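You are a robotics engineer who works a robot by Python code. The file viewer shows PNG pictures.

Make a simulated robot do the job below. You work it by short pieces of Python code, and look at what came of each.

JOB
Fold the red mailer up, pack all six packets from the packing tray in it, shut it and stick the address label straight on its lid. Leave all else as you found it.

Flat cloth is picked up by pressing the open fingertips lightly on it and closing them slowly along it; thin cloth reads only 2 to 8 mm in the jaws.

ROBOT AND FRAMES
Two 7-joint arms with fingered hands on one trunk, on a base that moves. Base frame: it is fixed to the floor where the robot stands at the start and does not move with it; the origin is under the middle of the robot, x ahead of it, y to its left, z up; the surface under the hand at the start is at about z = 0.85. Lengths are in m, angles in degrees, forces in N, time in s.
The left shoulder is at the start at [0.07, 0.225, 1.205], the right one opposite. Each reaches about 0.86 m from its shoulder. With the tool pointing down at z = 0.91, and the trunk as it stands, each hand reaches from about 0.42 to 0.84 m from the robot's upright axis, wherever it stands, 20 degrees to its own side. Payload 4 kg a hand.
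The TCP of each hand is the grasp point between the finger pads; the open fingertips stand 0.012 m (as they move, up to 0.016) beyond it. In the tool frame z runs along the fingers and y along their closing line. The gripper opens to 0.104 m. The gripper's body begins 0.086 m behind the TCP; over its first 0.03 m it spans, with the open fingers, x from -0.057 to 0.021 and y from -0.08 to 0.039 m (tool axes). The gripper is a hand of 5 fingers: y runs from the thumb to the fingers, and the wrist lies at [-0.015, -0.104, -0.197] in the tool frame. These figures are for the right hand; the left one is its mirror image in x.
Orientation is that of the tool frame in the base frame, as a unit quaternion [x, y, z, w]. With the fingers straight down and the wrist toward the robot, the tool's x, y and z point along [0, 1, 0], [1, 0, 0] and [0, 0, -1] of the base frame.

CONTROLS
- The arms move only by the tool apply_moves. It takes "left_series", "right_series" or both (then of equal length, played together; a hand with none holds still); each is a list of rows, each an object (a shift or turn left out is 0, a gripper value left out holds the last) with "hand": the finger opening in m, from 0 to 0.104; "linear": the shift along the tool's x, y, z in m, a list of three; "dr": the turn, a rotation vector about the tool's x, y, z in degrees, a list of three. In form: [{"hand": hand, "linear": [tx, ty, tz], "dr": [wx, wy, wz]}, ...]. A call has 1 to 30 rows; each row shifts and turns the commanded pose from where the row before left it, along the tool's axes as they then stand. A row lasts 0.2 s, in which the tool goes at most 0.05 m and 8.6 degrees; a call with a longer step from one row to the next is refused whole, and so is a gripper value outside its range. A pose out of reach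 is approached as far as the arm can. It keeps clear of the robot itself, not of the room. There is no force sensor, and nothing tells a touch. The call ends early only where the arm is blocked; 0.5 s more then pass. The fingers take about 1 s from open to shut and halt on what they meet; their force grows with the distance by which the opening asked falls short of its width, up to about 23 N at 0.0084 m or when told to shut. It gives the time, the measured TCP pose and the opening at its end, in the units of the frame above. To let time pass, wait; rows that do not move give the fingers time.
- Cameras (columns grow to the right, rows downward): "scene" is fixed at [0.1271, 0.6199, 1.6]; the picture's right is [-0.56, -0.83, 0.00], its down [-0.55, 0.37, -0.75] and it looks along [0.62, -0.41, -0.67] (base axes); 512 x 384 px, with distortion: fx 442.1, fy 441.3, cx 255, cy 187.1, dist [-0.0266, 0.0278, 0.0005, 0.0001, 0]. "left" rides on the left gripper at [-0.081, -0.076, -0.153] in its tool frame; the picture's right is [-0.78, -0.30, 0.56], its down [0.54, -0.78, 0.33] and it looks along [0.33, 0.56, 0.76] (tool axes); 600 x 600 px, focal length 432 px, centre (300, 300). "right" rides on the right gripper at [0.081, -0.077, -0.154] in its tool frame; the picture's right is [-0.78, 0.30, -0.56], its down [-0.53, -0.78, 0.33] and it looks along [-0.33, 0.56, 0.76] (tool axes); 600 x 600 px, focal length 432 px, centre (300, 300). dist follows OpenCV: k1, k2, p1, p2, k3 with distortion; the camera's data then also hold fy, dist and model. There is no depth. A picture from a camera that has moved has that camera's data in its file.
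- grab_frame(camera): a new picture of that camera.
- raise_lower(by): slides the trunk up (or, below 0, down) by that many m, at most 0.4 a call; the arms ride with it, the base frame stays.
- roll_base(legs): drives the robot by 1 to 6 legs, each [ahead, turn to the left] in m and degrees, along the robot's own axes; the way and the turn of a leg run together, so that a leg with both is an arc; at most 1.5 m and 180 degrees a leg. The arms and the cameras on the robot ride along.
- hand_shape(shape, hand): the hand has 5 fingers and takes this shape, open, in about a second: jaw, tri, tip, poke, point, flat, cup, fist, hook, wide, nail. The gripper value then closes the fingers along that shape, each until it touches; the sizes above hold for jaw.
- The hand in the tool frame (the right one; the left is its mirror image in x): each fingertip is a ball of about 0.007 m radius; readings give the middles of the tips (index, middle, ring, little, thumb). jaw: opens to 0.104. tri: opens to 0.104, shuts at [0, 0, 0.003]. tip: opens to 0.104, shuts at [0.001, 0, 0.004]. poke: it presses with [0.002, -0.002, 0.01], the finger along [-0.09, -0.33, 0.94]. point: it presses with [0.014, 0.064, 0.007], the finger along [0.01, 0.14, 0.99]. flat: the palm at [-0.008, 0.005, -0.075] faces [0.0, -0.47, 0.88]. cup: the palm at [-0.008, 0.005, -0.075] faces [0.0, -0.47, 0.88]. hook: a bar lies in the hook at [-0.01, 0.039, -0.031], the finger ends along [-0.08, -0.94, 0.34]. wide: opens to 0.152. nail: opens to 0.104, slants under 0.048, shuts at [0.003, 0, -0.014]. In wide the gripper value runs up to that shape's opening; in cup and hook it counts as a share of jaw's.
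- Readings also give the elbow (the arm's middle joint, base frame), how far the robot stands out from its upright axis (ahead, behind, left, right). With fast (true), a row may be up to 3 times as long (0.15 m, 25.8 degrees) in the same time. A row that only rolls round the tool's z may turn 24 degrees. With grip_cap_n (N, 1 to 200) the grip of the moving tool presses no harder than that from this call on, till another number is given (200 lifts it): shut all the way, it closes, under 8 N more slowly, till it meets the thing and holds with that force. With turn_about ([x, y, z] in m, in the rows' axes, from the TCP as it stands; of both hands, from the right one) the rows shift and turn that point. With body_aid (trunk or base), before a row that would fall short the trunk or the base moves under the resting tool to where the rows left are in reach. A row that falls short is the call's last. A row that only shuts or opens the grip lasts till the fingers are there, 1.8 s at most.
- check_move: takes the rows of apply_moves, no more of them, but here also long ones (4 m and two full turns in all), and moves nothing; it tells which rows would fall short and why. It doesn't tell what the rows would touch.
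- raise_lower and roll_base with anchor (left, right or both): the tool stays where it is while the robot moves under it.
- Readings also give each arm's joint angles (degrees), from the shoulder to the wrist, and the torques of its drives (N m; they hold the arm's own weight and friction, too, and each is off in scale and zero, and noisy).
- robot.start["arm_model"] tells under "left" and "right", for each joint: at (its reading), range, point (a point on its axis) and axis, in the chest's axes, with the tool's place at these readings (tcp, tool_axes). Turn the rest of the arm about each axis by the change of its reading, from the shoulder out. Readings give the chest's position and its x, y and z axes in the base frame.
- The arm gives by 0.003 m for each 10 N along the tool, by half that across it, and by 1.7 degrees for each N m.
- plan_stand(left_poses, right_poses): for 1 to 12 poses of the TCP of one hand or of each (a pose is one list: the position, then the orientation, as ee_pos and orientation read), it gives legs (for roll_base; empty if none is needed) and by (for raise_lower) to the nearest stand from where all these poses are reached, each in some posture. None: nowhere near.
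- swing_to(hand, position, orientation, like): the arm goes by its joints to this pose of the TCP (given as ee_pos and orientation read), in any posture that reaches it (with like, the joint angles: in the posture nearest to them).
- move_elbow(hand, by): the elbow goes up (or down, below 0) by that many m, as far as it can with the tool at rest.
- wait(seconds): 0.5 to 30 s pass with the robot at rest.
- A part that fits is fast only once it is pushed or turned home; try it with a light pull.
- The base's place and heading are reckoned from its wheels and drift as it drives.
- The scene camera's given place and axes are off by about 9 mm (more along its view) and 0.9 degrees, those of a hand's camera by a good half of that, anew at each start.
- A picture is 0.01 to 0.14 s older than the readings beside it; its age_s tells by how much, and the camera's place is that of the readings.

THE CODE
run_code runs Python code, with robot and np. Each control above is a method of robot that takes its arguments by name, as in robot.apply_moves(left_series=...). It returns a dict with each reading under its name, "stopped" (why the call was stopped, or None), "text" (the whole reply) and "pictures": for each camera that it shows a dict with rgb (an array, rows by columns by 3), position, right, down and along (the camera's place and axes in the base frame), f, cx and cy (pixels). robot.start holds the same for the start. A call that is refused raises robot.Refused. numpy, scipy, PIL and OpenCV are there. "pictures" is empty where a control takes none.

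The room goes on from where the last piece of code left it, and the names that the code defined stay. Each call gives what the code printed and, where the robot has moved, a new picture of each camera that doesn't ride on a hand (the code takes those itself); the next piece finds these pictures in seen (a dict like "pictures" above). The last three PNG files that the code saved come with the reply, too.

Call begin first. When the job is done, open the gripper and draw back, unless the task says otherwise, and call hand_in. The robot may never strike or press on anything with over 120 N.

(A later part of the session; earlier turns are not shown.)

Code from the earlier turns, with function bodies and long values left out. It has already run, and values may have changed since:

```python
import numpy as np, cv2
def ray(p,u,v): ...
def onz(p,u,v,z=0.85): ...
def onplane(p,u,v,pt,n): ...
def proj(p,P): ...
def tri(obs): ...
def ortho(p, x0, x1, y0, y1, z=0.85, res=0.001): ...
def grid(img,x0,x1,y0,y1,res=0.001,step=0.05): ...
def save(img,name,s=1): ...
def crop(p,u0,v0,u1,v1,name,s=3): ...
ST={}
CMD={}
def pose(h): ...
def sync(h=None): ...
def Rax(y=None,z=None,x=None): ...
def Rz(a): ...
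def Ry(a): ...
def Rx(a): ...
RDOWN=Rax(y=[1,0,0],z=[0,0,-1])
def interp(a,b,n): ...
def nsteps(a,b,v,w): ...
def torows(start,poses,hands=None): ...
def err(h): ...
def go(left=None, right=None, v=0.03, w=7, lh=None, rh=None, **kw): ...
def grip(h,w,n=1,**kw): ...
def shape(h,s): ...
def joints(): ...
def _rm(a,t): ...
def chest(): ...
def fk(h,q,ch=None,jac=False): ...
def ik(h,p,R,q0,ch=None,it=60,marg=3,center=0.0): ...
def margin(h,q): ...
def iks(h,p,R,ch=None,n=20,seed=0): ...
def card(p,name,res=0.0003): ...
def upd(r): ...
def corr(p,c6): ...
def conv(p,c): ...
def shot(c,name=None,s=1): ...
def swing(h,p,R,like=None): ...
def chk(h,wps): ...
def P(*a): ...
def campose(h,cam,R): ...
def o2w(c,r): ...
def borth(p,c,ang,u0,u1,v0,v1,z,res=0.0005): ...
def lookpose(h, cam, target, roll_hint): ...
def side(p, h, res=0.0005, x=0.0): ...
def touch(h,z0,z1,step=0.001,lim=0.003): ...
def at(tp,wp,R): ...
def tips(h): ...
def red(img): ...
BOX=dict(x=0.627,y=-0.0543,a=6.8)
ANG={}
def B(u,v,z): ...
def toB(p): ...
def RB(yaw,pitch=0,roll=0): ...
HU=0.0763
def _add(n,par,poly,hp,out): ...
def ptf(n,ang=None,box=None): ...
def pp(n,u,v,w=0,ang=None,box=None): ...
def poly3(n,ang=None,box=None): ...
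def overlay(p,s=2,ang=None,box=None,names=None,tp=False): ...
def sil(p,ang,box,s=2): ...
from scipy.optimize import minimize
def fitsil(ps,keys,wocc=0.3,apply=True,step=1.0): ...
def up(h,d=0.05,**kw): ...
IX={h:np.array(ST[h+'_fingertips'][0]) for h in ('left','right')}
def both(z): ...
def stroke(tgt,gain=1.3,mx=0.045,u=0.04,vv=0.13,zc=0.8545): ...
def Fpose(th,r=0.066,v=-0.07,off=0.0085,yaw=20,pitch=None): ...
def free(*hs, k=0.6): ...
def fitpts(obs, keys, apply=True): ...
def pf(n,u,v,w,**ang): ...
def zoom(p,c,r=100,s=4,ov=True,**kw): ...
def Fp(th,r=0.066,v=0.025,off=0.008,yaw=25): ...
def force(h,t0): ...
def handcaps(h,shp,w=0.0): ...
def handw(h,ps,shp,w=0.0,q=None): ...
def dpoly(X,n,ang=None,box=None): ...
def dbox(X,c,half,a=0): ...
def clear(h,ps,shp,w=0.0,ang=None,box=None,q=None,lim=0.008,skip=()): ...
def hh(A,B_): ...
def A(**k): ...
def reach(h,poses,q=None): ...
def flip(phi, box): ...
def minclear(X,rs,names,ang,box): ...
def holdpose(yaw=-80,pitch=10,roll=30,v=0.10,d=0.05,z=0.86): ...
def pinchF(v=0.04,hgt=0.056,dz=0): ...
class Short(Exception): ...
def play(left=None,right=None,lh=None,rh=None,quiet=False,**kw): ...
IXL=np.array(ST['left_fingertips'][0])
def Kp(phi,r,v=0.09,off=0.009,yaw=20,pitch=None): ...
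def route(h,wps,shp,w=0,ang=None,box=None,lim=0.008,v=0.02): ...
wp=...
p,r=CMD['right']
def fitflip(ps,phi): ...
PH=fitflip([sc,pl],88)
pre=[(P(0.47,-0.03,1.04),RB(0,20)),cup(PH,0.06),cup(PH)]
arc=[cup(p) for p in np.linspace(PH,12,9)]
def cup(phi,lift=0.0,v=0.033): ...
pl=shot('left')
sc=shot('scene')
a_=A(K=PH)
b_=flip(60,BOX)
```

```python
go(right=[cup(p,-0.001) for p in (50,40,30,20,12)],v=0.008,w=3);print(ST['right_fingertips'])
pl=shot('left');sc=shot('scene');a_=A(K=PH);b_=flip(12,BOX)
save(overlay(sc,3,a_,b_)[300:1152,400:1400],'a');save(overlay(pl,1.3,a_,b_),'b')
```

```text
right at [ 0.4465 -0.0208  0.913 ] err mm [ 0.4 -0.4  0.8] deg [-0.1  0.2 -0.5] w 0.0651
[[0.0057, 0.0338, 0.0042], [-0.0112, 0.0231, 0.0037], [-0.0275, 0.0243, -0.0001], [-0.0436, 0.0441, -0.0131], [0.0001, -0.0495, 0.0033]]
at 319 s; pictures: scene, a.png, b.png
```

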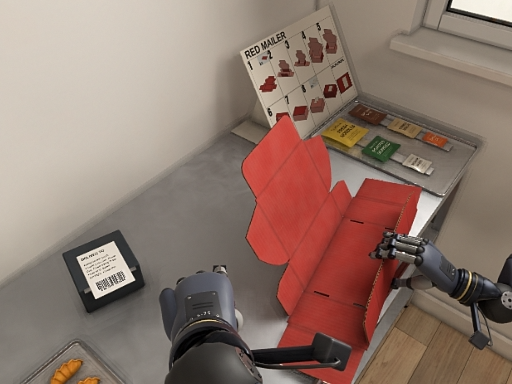

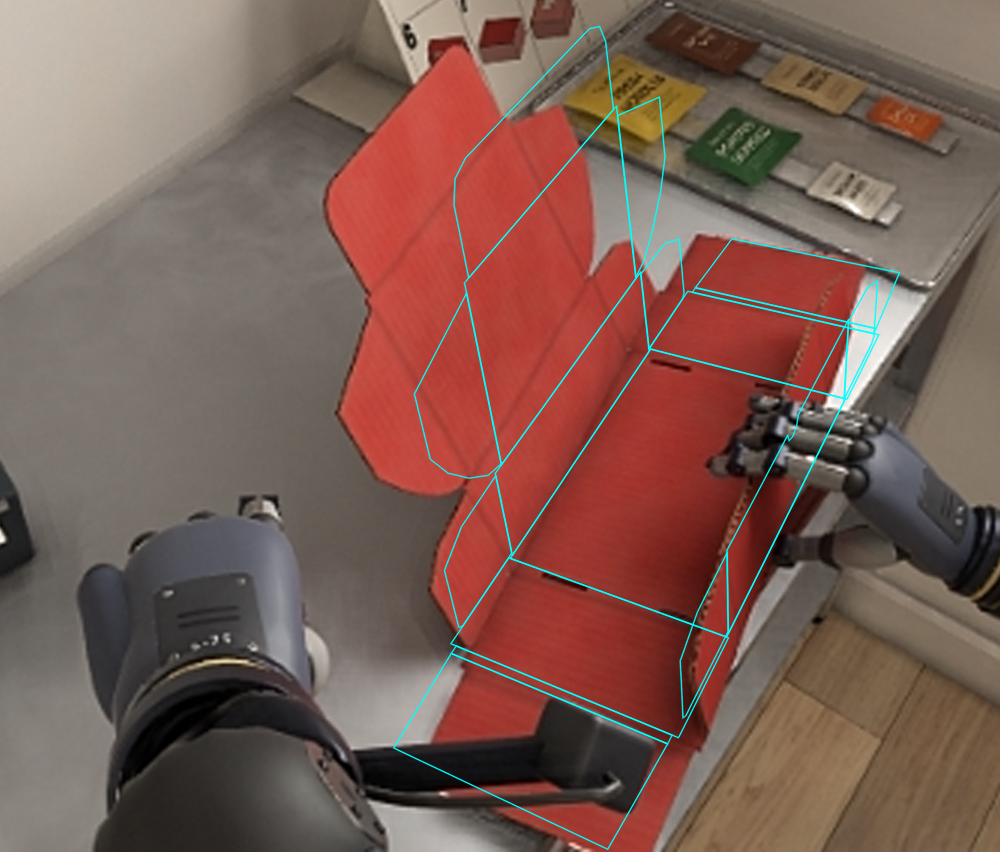

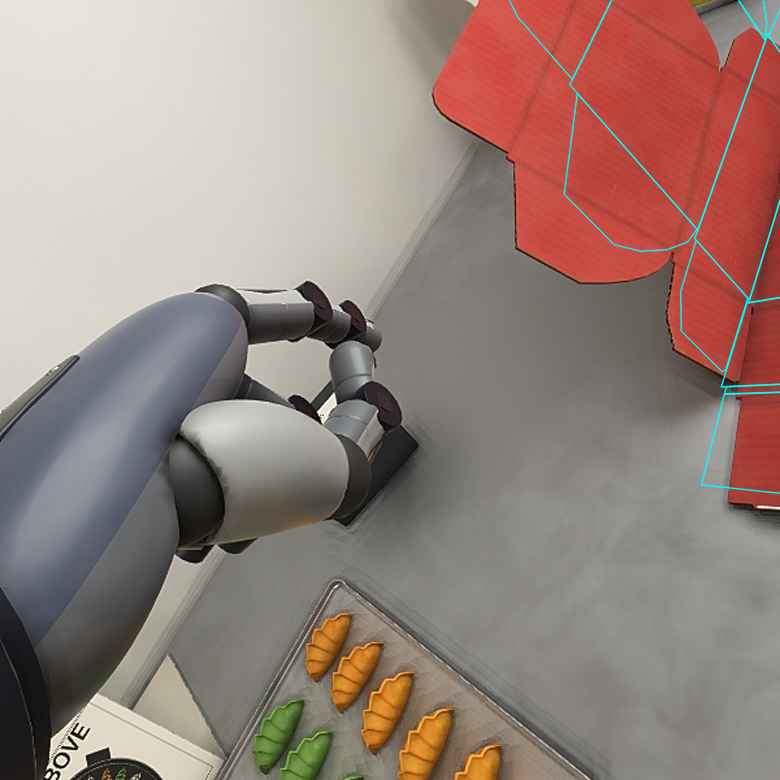

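```python
p,r=CMD['right']
play(right=interp(CMD['right'],(p+P(-0.004,0,0.004),r),6),rh=list(np.linspace(0.075,0.104,6)))
print(tips('right'))
wp=[(p+P(-0.02,0,0.002),r),(p+P(-0.05,-0.01,0.012),r)]
print(chk('right',wp));go(right=wp,v=0.005)
pl=shot('left');sc=shot('scene');pr=shot('right')
BOX.update(a=14);ANG.update(K=82,lid=-5,F=92)
fitsil([sc,pl],['x','y','a','K','lid'],wocc=0.15,step=2);fitsil([sc,pl],['x','y','a','K','lid','T'],wocc=0.15)
save(overlay(sc,3)[300:1152,400:1400],'a');save(np.hstack([overlay(pl,1.3),overlay(pr,1.3)]),'b')
```

```text
right at [ 0.442  -0.0209  0.9164] err mm [-0.1 -0.5  0.2] deg [-0.1  0.2 -0.4] w 0.0967
[[ 0.4678 -0.0082  0.9687]
 [ 0.4723 -0.0245  0.9682]
 [ 0.4731 -0.0408  0.9707]
 [ 0.4591 -0.0612  0.9762]
 [ 0.4183 -0.0262  0.8621]]
every row is in reach
right at [ 0.3957 -0.0328  0.9244] err mm [-0.4 -2.4  0.2] deg [-0.1  0.2 -0.1] w 0.0967
fit {'x': 0.4947, 'y': -0.0454, 'a': 10.4443, 'K': 72.0746, 'lid': 0.2147} 9825
fit {'x': 0.4947, 'y': -0.0454, 'a': 10.4443, 'K': 72.0746, 'lid': 0.2147, 'T': 0.0} 9825
at 329 s; pictures: scene, a.png, b.png
```

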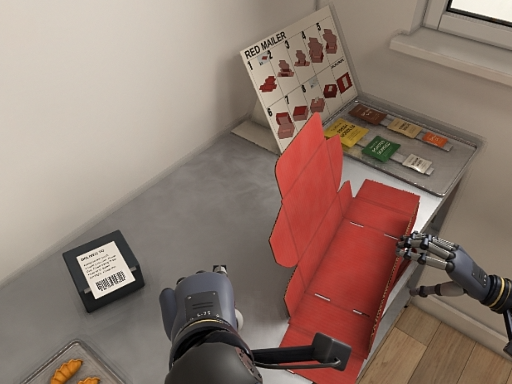

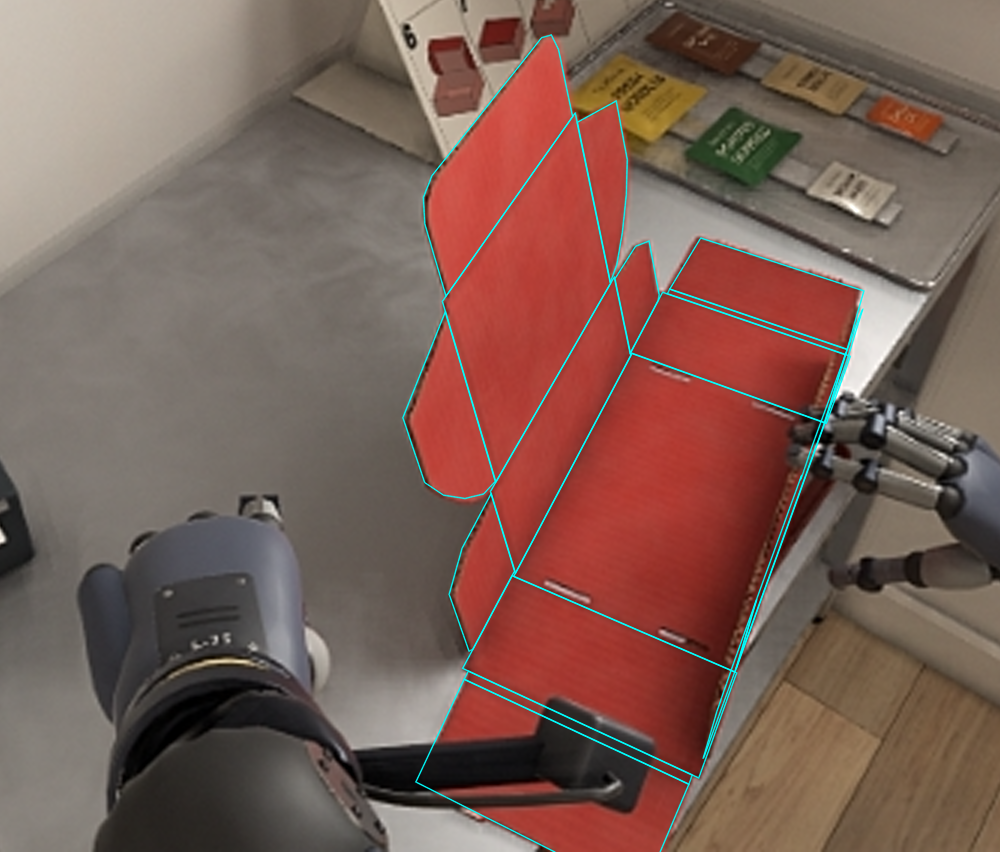

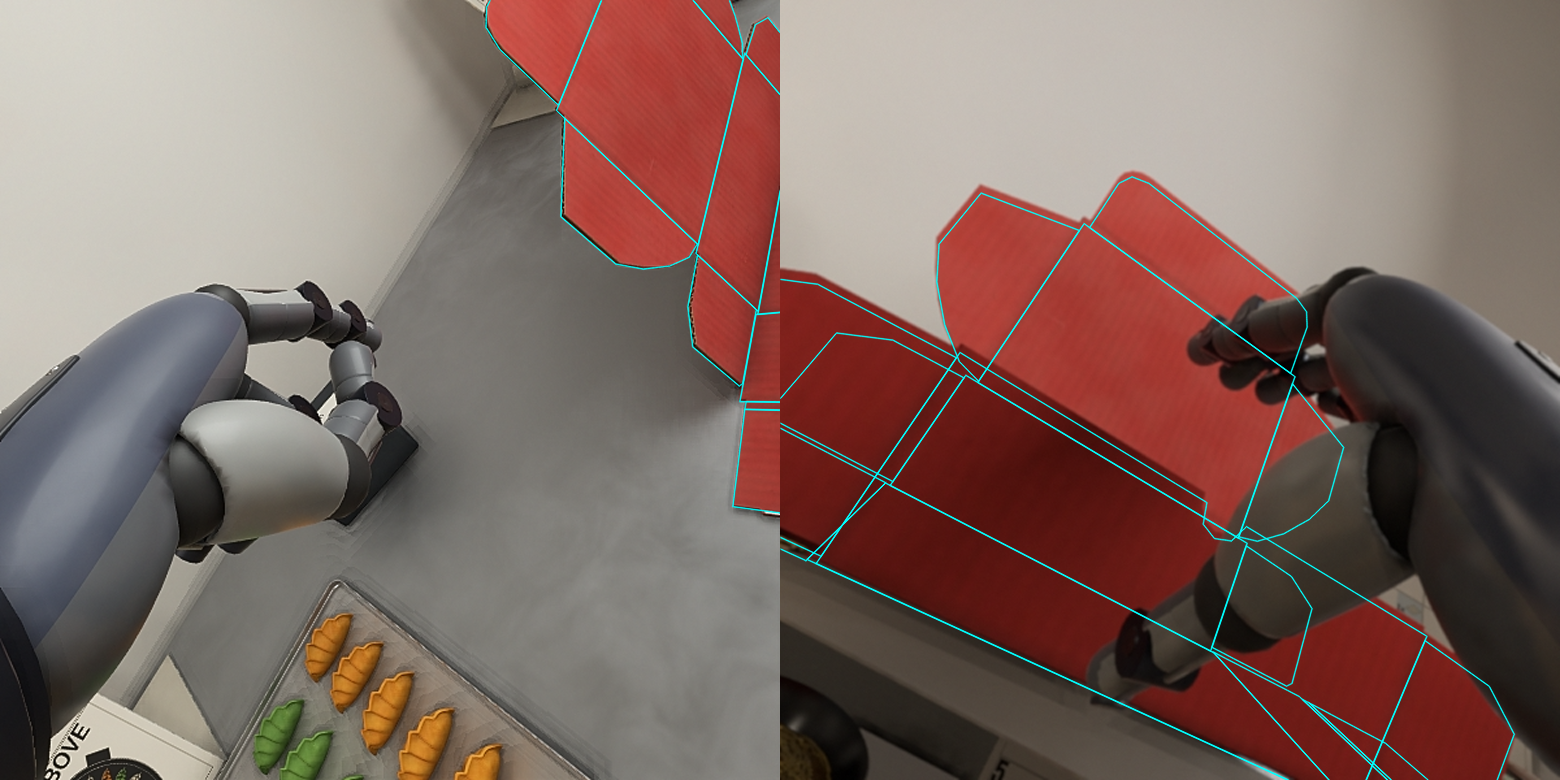

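```python
ANG['F']=90
def Kq(th,r,v=0.085,off=0.009,yaw=-105,pitch=20,roll=0):
    R=Rz(BOX['a'])*Ry(roll)*Rz(yaw)*Ry(-pitch)*RDOWN
    return at(IXL,pf('K',HU+r,v,-off,K=th),R)
stop=at(IX['right'],B(-HU-0.0105,0.085,0.861),RB(12,52))
stop0=(stop[0]+P(-0.03,0,0.0),stop[1])
print(clear('right',stop,'point'),chk('right',[stop0,stop]))
KQ=[(72,0.07,12),(85,0.07,6),(100,0.069,0),(110,0.067,0),(120,0.066,0),(130,0.065,0),(140,0.065,0)]
q=ST['left_joint angles']
for th,r,ro in KQ:
    ps=Kq(th,r,roll=ro);q,e,pts=ik('left',*ps,q,center=0.2)
    print(th,q.round(0),round(e,3),clear('left',ps,'point',0,A(K=th),q=q,lim=0.005),'|',clear('right',stop,'point',0,A(K=th,lid=8)),hh(handw('left',ps,'point'),handw('right',stop,'point')))
preL=[Kq(72,0.14,v=0.26,off=0.03,roll=5,yaw=-80),Kq(72,0.075,v=0.20,off=0.025,roll=12),Kq(72,0.07,off=0.022,roll=12)]
route('left',preL,'point')
```

```text
indextip/F:1 indextip/base:6 every row is in reach
72 [ 49.  23. -51.  46. 112. -82. -87.] 0.0 index/lid:-3 indextip/lid:-1 indextip/K:-1 index/Dl:1 index/K:2 thumbtip/Dl:4 | indextip/F:1 indextip/base:6 indextip~indextip:185
85 [ 43.  27. -45.  60. 105. -78. -83.] 0.0 index/lid:-1 indextip/K:0 indextip/lid:0 index/K:4 | indextip/F:1 indextip/base:6 indextip~indextip:172
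100 [ 38.  30. -42.  72. 101. -73. -81.] 0.0 indextip/K:0 indextip/lid:2 index/lid:2 index/K:5 | indextip/F:1 indextip/base:6 indextip~indextip:155
110 [ 36.  31. -41.  75. 100. -73. -81.] 0.0 indextip/K:1 indextip/lid:3 | indextip/F:1 indextip/base:6 indextip~indextip:143
120 [ 34.  31. -41.  77.  99. -72. -80.] 0.0 indextip/K:1 | indextip/F:1 indextip/base:6 indextip~indextip:131
130 [ 32.  32. -40.  79.  99. -71. -80.] 0.0 indextip/K:1 | indextip/F:1 indextip/base:6 indextip~indextip:120
140 [ 30.  32. -40.  80.  98. -71. -80.] 0.0 indextip/K:2 | indextip/F:1 indextip/base:6 indextip~indextip:109
left every row is in reach
at 332 s; pictures: scene
```

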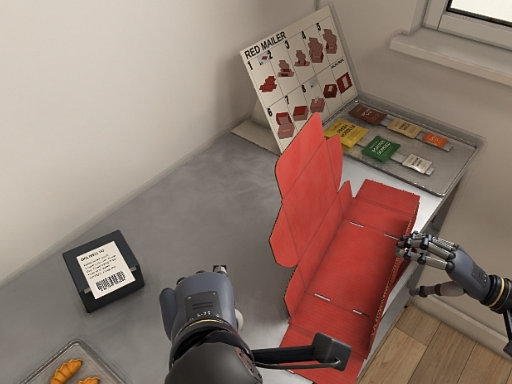

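```python
p,r=CMD['right'];go(right=(p+P(-0.022,0,0),r));shape('right','point');free('right')
w1=(stop0[0]+P(-0.005,0,0.05),stop0[1]);route('right',[w1,stop0],'point')
go(right=[w1,stop0],v=0.02);free('right');go(right=stop,v=0.008)
go(left=preL,v=0.025);free('left')
go(left=[Kq(th,r,roll=ro) for th,r,ro in KQ[:4]],v=0.006,w=3)
pl=shot('left');sc=shot('scene');pr=shot('right');a_=A(K=108,lid=3)
save(overlay(sc,3,a_)[300:1152,400:1400],'a');save(np.hstack([overlay(pl,1.3,a_),overlay(pr,1.3,a_)]),'b')
```

```text
right at [ 0.3728 -0.0312  0.9246] err mm [-1.3 -0.8  0.4] deg [ 0.1 -0.1 -0.3] w 0.0967
right every row is in reach
right at [ 0.3343 -0.0049  0.811 ] err mm [0.4 0.6 0.8] deg [-0.2 -0.2 -0.2] w 0.0
right at [ 0.363  -0.0071  0.8092] err mm [-0.8 -1.7 -1. ] deg [-0.1 -0.1 -0.1] w 0.0
left at [0.6106 0.1173 0.8837] err mm [ 0.9  0.8 -0.8] deg [ 0.3 -0.   0.1] w 0.096
left at [0.5585 0.1075 0.8973] err mm [-0.1  0.5  1.1] deg [-0.1  0.3  0.1] w 0.0
at 347 s; pictures: scene, a.png, b.png
```

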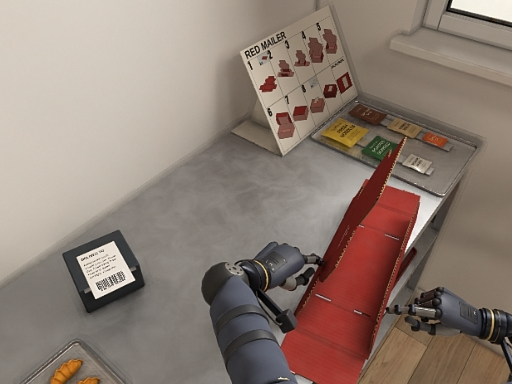

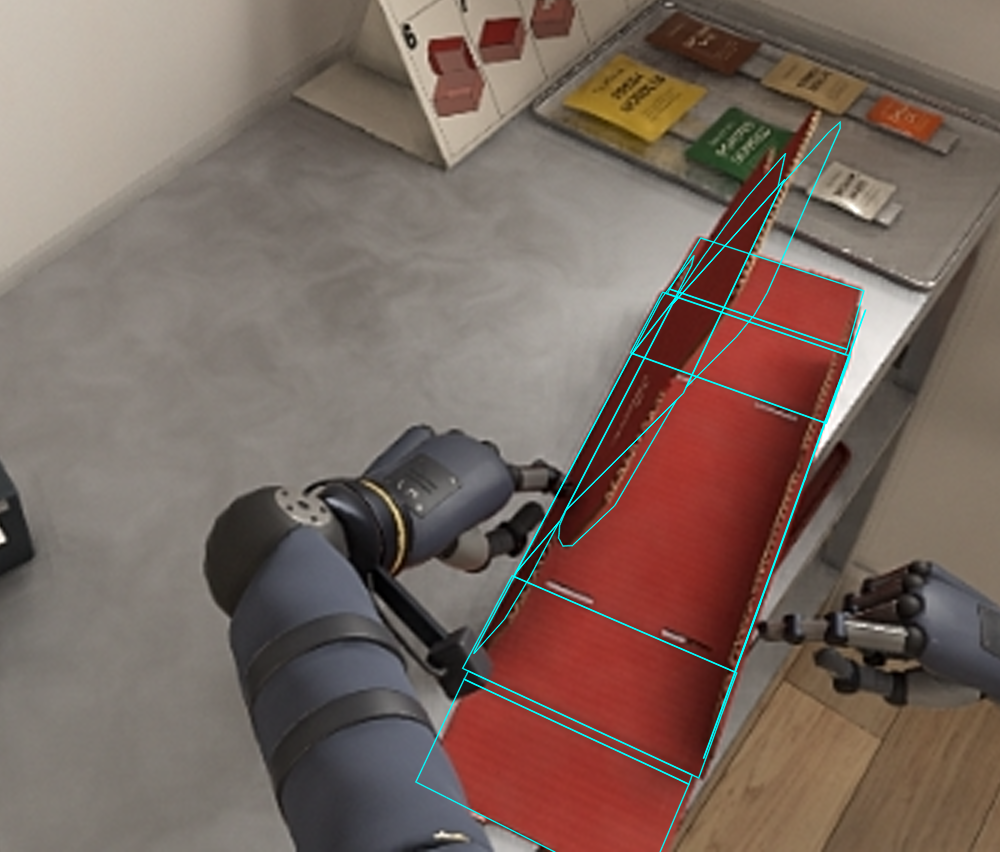

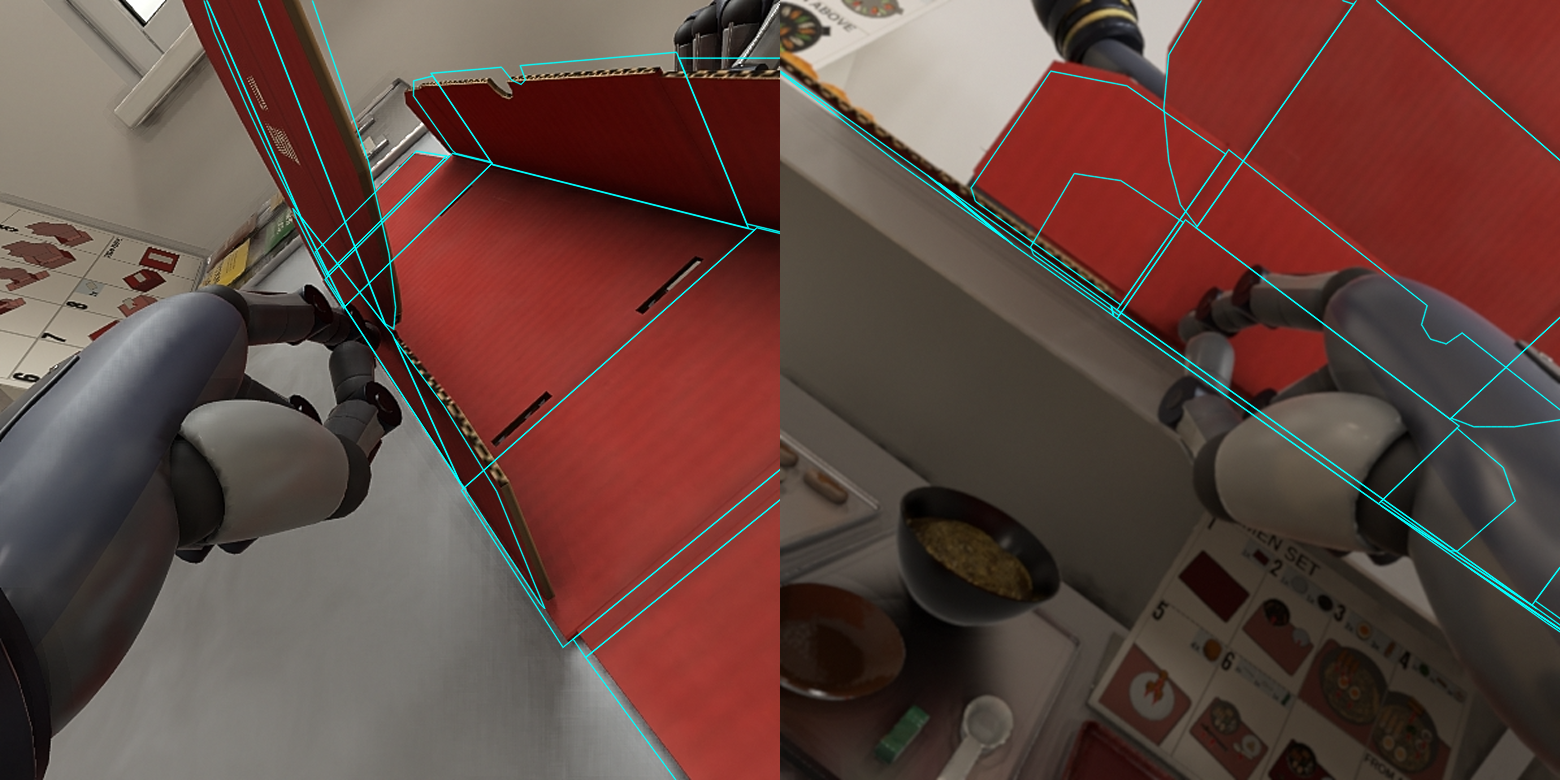

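```python
go(left=[Kq(th,r,roll=0) for th,r in ((120,0.066),(130,0.065),(140,0.065))],v=0.006,w=3)
pl=shot('left');sc=shot('scene');a_=A(K=138,lid=4);i1=overlay(pl,1.3,a_);s1=overlay(sc,3,a_)[300:1152,700:1450]
go(left=[Kq(th,0.066,roll=0) for th in (130,115,100,85)]+[Kq(80,0.066,off=0.02)],v=0.006,w=3)
upd(robot.wait(seconds=1))
pl=shot('left');sc=shot('scene');pr=shot('right');ANG.update(K=97,lid=0,F=96)
fitsil([sc,pl],['K','lid'],wocc=0.15,step=1.5);fitsil([sc,pl],['x','y','a','K','lid','F'],wocc=0.15)
save(np.hstack([s1,overlay(sc,3)[300:1152,700:1450]]),'a');save(np.hstack([i1,overlay(pl,1.3)]),'b')
```

```text
left at [0.5299 0.1039 0.8795] err mm [0.4 2.2 0.7] deg [-0.3  0.3  0.6] w 0.0
left at [0.6042 0.1147 0.891 ] err mm [ 0.7 -0.7 -0.7] deg [-0.1  0.3  0. ] w 0.0
fit {'K': 97.9864, 'lid': -4.3227} 10024
fit {'x': 0.4973, 'y': -0.0438, 'a': 12.0324, 'K': 96.8878, 'lid': -2.4063, 'F': 93.2753} 7262
at 353 s; pictures: scene, a.png, b.png
```

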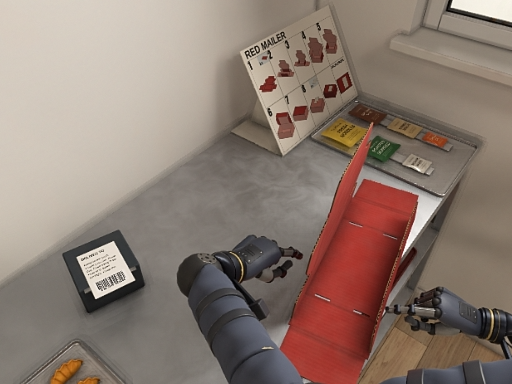

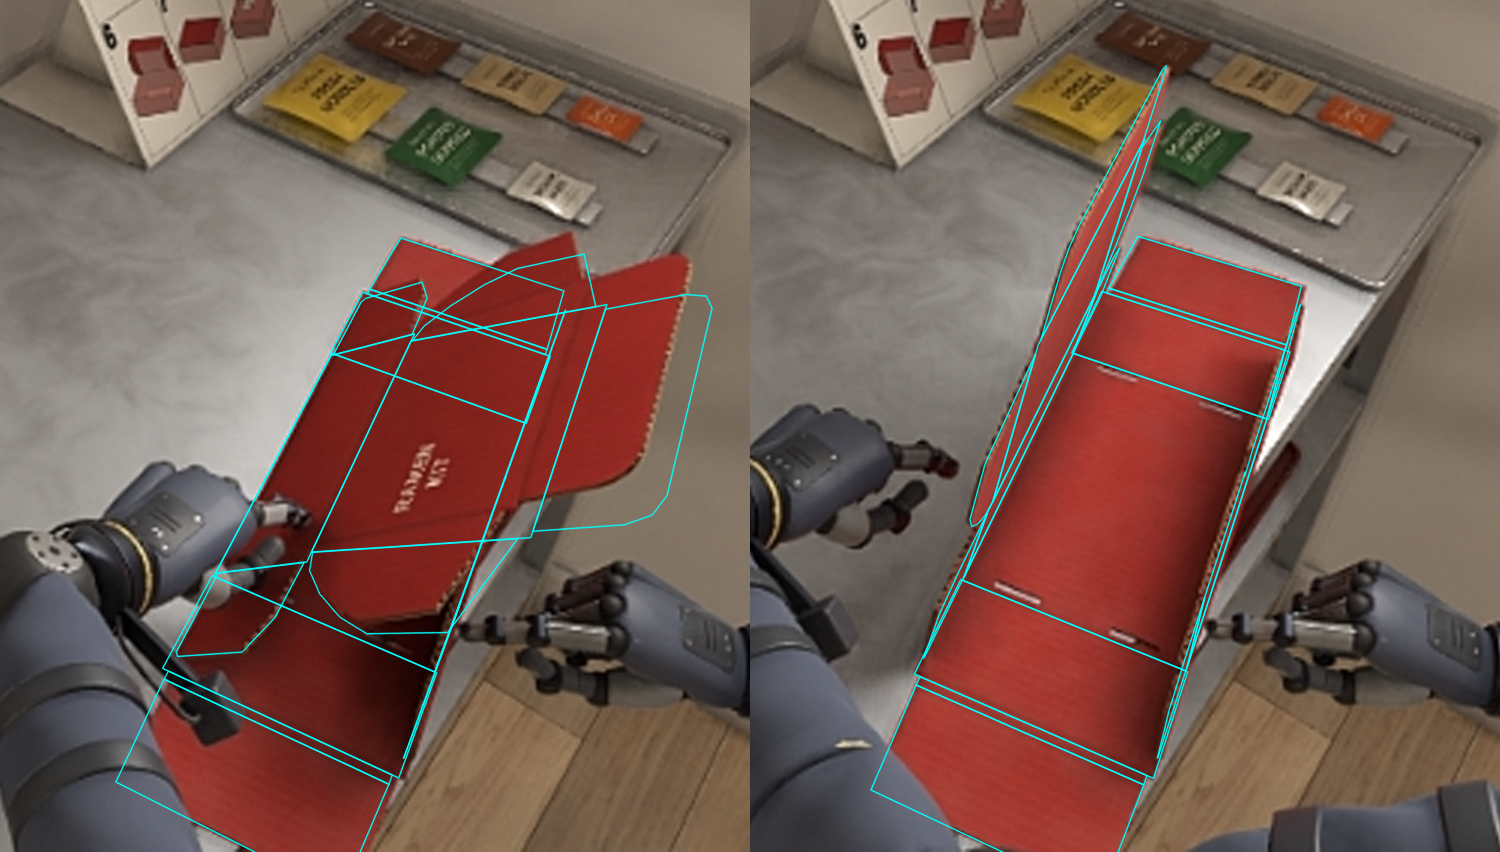

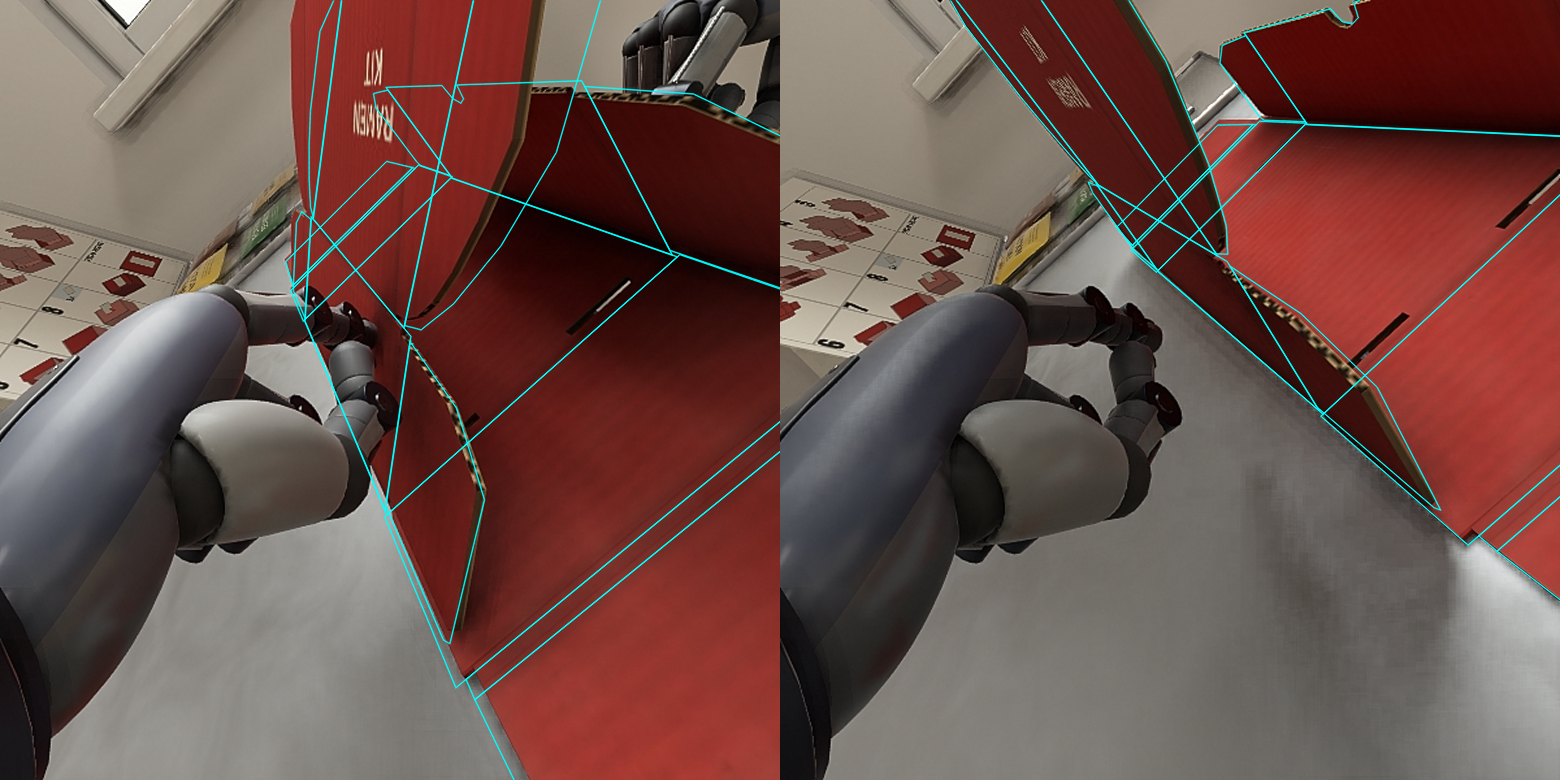

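```python
ANG.update(K=95,lid=-1,F=94)
IX['left']=IXL
def Ep(h,wall,phi,hgt=0.035,rho=0.055,off=0.009,yaw=None,pitch=20,wa=92):
    s=1 if h=='left' else -1;n=wall+'e'+h[0];sg=-1 if wall=='F' else 1
    if yaw is None: yaw=np.interp(phi,[0,60,120],[50,70,90] if wall=='F' else [100,80,55])
    return at(IX[h],pf(n,sg*(HU+hgt),s*(0.1152+rho),-off,**{n:phi,wall:wa}),RB(-s*yaw,pitch))
def holdbase(h,u=0.0,v=0.045,z=0.851,yaw=80):
    s=1 if h=='left' else -1;return (B(u,s*v,z),RB(-s*yaw,1.5))
hb=holdbase('right',u=-0.012);print('holder',clear('right',hb,'jaw',0.08,skip=('indextip','middletip','ringtip','thumbtip')),ik('right',*hb,ST['right_joint angles'],center=0.2)[:2])
for wall in 'KF':
    q=ST['left_joint angles']
    for ph in (0,30,60,90,118):
        ps=Ep('left',wall,ph);q,e,pts=ik('left',*ps,q,center=0.2)
        print(wall,ph,q.round(0),round(e,3),clear('left',ps,'point',0,A(**{wall+'el':ph,wall:92}),q=q,lim=0.006),hh(handw('left',ps,'point'),handw('right',hb,'jaw',0.08)))
```

```text
holder index/base:2 middle/base:3 ring/base:4 index/table:5 thumb/base:5 littletip/base:6 middle/table:6 (array([  87.1619,   32.7218, -133.9525,   93.8861,  -36.9496,   18.7124,   99.6033]), np.float64(5.086105231363203e-07))
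K 0 [ 34.  42. -45.  71. 112. -68. -90.] 0.0 index/Kel:0 indextip/Kel:0 indextip~middle:155
K 30 [ 18.  45. -33.  88. 104. -58. -78.] 0.0 indextip/Kel:0 index/Kel:0 indextip~middle:142
K 60 [  7.  47. -30. 101.  93. -45. -64.] 0.0 indextip/Kel:-1 index/Kel:0 indextip~middle:120
K 90 [  1.  47. -33. 111.  68. -31. -35.] 0.0 indextip/Kel:-1 index/Kel:0 indextip~middle:92
K 118 [ -6.  36. -29. 117.  37. -35. -11.] 0.0 indextip/Kel:-1 index/Kel:0 indextip~middle:66
F 0 [  30.   69. -101.  131.  131.   39.  -85.] 0.0 indextip/Fel:0 index/Fel:0 indextip~index:162
F 30 [  39.   71. -101.  125.  133.   21.  -84.] 0.0 indextip/Fel:-1 index/Fel:0 indextip~middle:148
F 60 [  55.   67. -110.  118.  122.    8.  -70.] 0.0 indextip/Fel:-1 index/Fel:0 indextip~middle:124
F 90 [ 33.  61. -76. 110. 102. -15. -58.] 0.0 indextip/Fel:-1 index/Fel:0 indextip~middle:96
F 118 [ 27.  53. -61. 104. 101. -32. -64.] 0.0 indextip/Fel:-1 index/Fel:-1 indextip~middle:71
at 353 s; pictures: none, as the robot has not moved
```

```python
p,r=CMD['right'];go(right=(p+P(-0.03,0,0.01),r),v=0.015)
upd(robot.raise_lower(by=0.05));upd(robot.wait(seconds=0.5));sync()
wp=[(P(0.35,-0.04,0.93),RB(25,45)),(P(0.43,-0.09,0.985),RB(50,15))]
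route('right',wp,'point');go(right=wp);free('right',k=0.8)
shape('right','jaw');grip('right',0.08,grip_cap_n=200)
wp=[holdbase('right',u=-0.012,z=0.96),holdbase('right',u=-0.012,z=0.872)]
route('right',wp,'jaw',0.08);go(right=wp,v=0.02);free('right',k=0.8);t0=ST['right_joint torques']
go(right=holdbase('right',u=-0.012,z=0.853),v=0.005);print(force('right',t0));joints()
wp=[Ep('left','K',0,hgt=0.06,off=0.035),Ep('left','K',0,off=0.02)]
route('left',wp,'point');go(left=wp,v=0.02);free('left',k=0.8)
```

```text
right at [ 0.3313 -0.0068  0.8189] err mm [-2.5 -1.3 -1.3] deg [ 0.1  0.2 -0.1] w 0.0
right every row is in reach
right at [ 0.4301 -0.0893  0.9867] err mm [0.1 0.7 1.7] deg [-0.  -0.3  0.4] w 0.0
right width 0.0785 None
right every row is in reach
right at [ 0.4956 -0.0896  0.8723] err mm [0.7 0.7 0.3] deg [-0.2  0.2  0.1] w 0.0789
right at [ 0.4954 -0.0878  0.8632] err mm [ 0.4  2.6 10.2] deg [-0.7 -0.4  0.1] w 0.0785
[-1.729  -0.3781 24.6627]
L [54.3, 32.7, -70.6, 59.7, 125.4, -64.6, -92.6] elb [0.3546 0.3912 1.1839]
R [85.6, 26.0, -141.2, 88.0, -10.3, 15.5, 75.4] elb [ 0.4219 -0.3576  1.3087]
left every row is in reach
left at [0.5668 0.2009 0.8665] err mm [ 0.2 -1.   0.7] deg [-0.1 -0.3 -0. ] w 0.0
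at 367 s; pictures: scene
```

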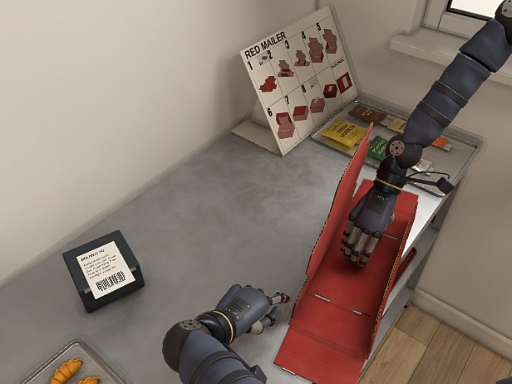

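```python
go(right=holdbase('right',u=-0.012,z=0.855),v=0.005,quiet=True)
go(left=[Ep('left','K',ph) for ph in (0,15,30,45,60)],v=0.007,w=4)
pl=shot('left');i1=overlay(pl,1.3,A(Kel=58,K=92))
go(left=[Ep('left','K',ph) for ph in (75,90,105,120)],v=0.007,w=4)
pl=shot('left');pr=shot('right');a_=A(Kel=118,K=92)
save(np.hstack([i1,overlay(pl,1.3,a_)]),'a');save(overlay(pr,1.3,a_),'b')
```

```text
left at [0.4884 0.1706 0.8639] err mm [0.5 0.8 0.3] deg [-0.1 -0.3  0. ] w 0.0
left at [0.4649 0.1051 0.8618] err mm [-1.2  0.5 -1.5] deg [-0.1 -0.2  0.1] w 0.0958
at 373 s; pictures: scene, a.png, b.png
```

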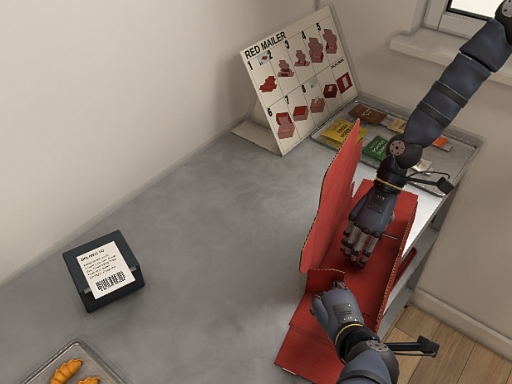

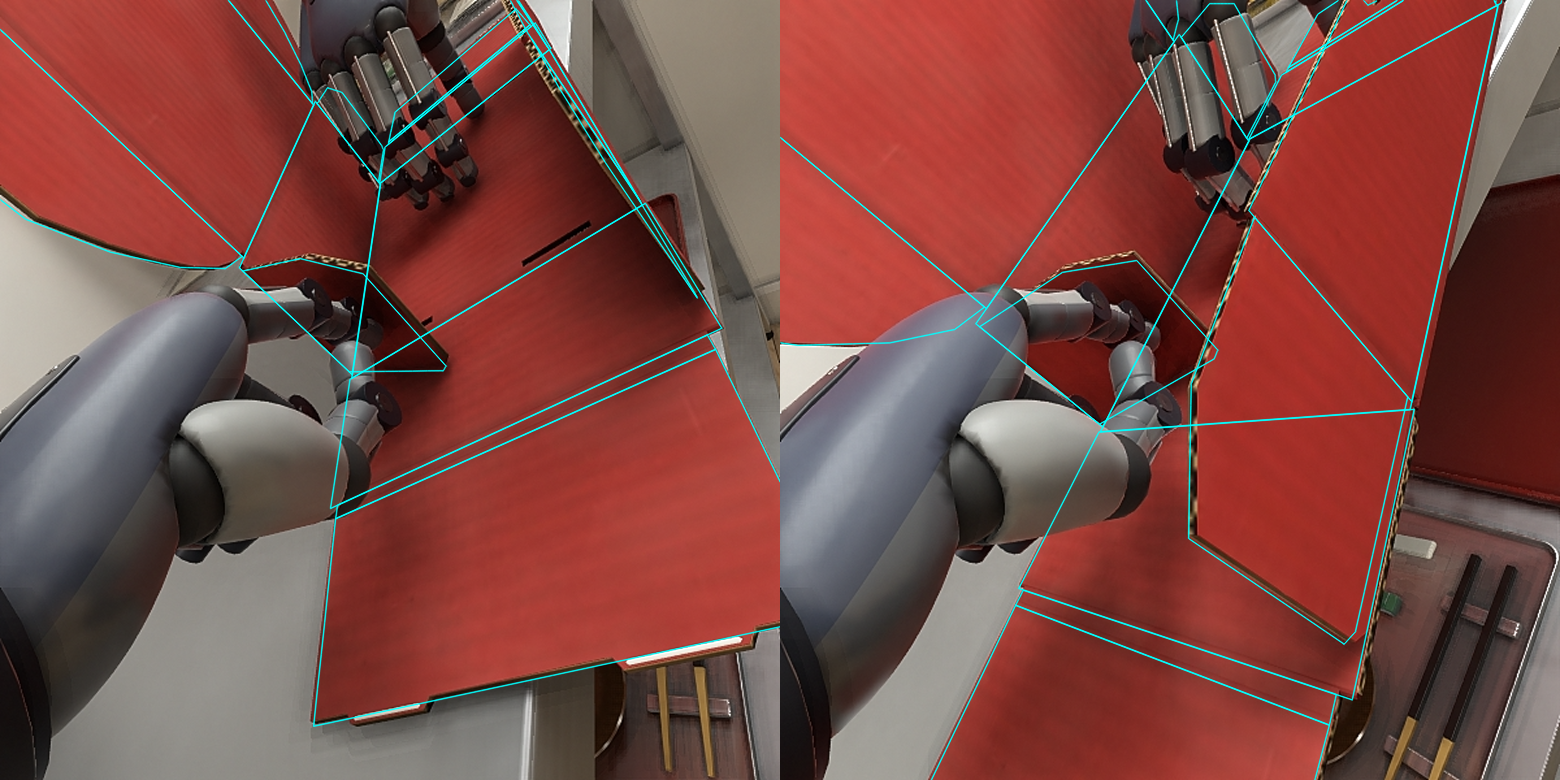

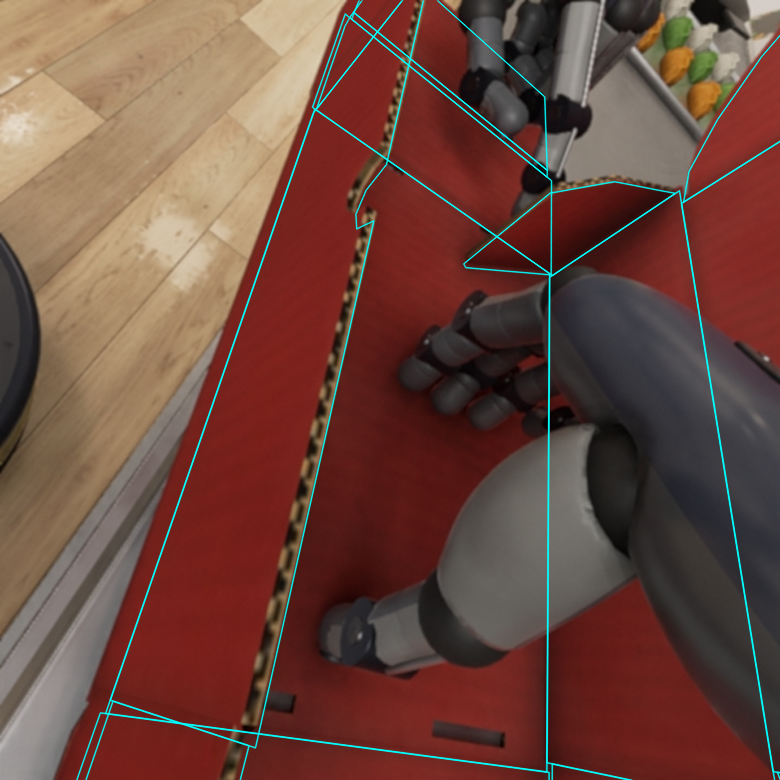

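```python
go(left=[Ep('left','K',ph) for ph in (105,90,75,60)],v=0.008,w=5)
pl=shot('left');pr=shot('right');ANG.update(Kel=82,K=92)
save(np.hstack([overlay(pl,1.3),overlay(pr,1.3)]),'a')
```

```text
left at [0.4893 0.1696 0.863 ] err mm [ 1.3 -0.2 -0.6] deg [ 0.1 -0.3  0. ] w 0.0958
at 376 s; pictures: scene, a.png
```

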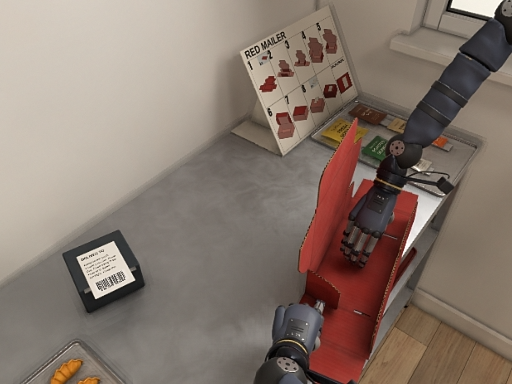

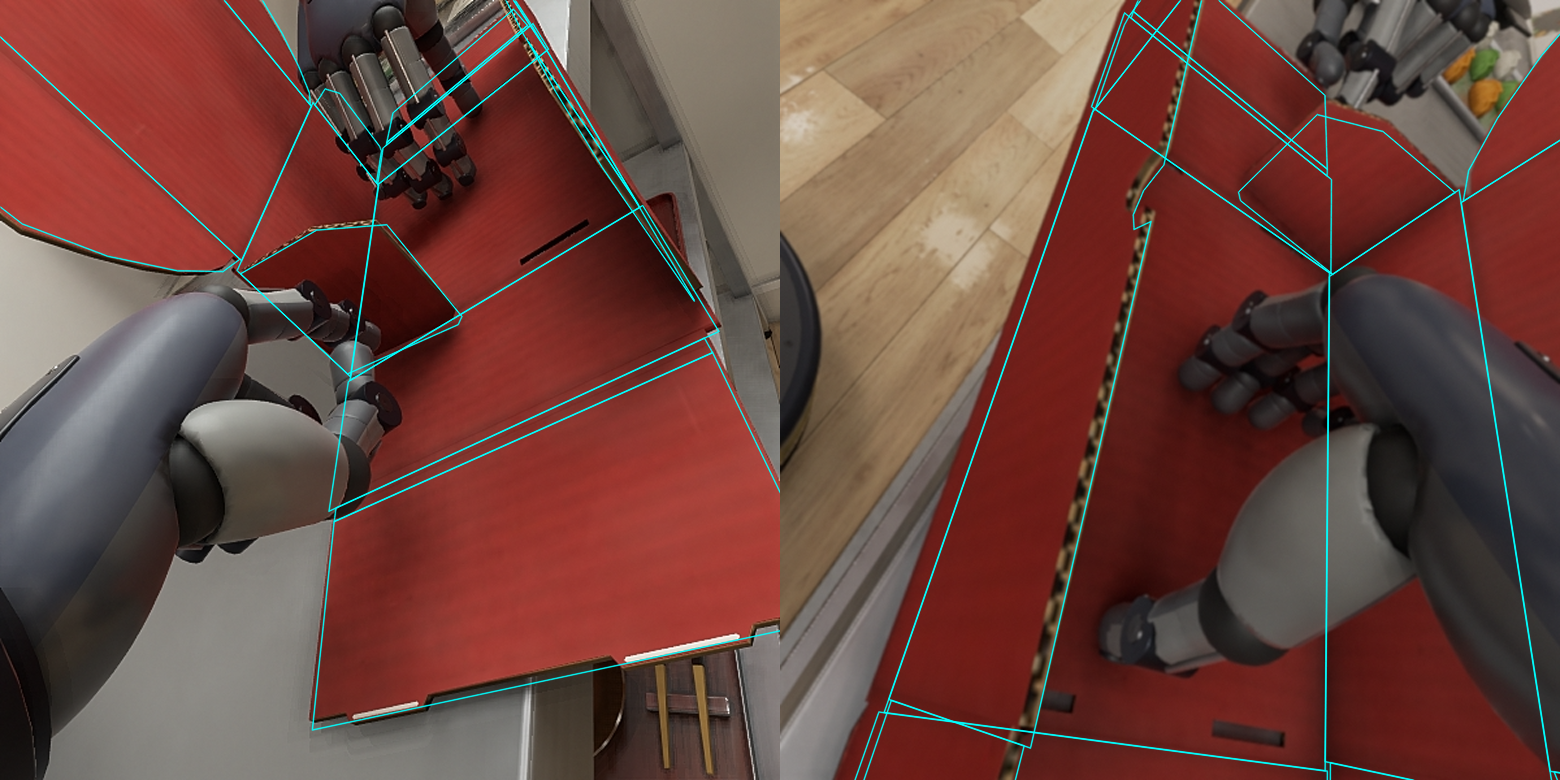

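```python
go(left=[Ep('left','K',ph) for ph in (75,90,105,120,126)],v=0.008,w=5,quiet=True)
go(left=[Ep('left','K',ph) for ph in (110,90,75,65)],v=0.008,w=5,quiet=True)
ANG.update(Kel=88)
pl=shot('left');i1=overlay(pl,1.3);free('left')
p,r=CMD['left']
wp=[(p+P(0,0.02,0.075),r),Ep('left','F',0,hgt=0.11,off=0.025),Ep('left','F',0,off=0.022)]
route('left',wp,'point');print(chk('left',wp+[Ep('left','F',ph) for ph in (0,30,60,90,126)]))
save(i1,'a')
```

```text
left every row is in reach
every row is in reach
at 382 s; pictures: scene, a.png
```

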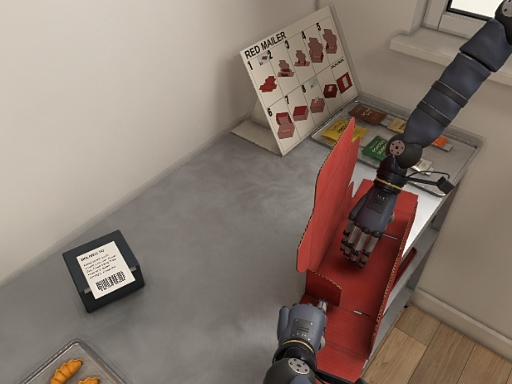

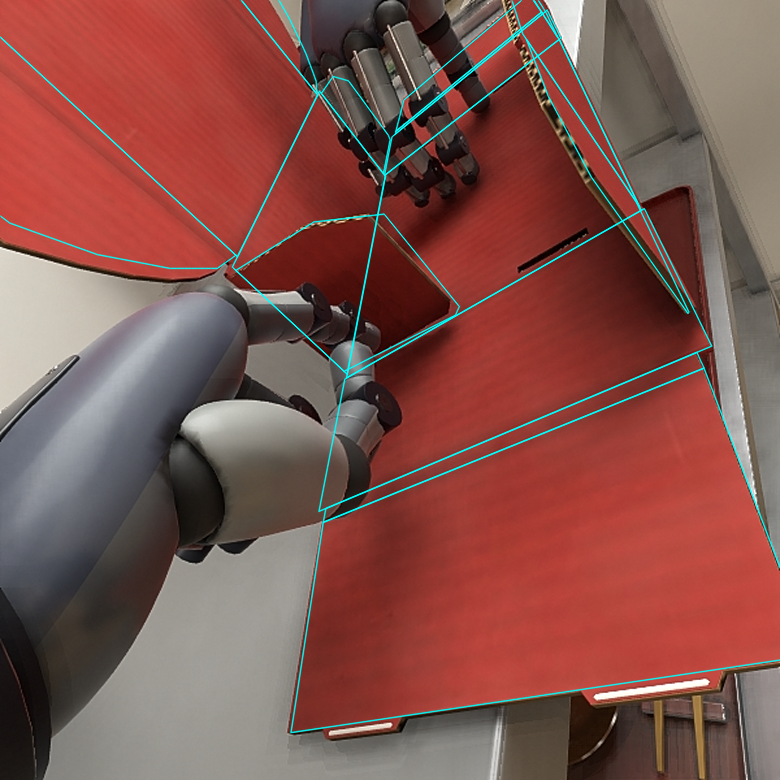

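```python
go(left=wp,v=0.02);free('left')
go(left=[Ep('left','F',ph) for ph in (0,15,30,45,60,75,90,105,118,126)],v=0.008,w=5)
pr=shot('right');i1=overlay(pr,1.3,A(Fel=124,F=92))
go(left=[Ep('left','F',ph) for ph in (110,90,75,65)],v=0.008,w=5,quiet=True)
ANG.update(Fel=88,F=92,K=90)
pl=shot('left');pr=shot('right')
save(np.hstack([overlay(pl,1.3),overlay(pr,1.3)]),'a')
```

```text
left at [0.3284 0.1499 0.8654] err mm [-0.5  0.3 -0.5] deg [-0.   0.1 -0.1] w 0.0958
left at [0.4551 0.1007 0.8644] err mm [0.1 1.1 1. ] deg [-0.1 -0.1 -0. ] w 0.0958
at 395 s; pictures: scene, a.png
```

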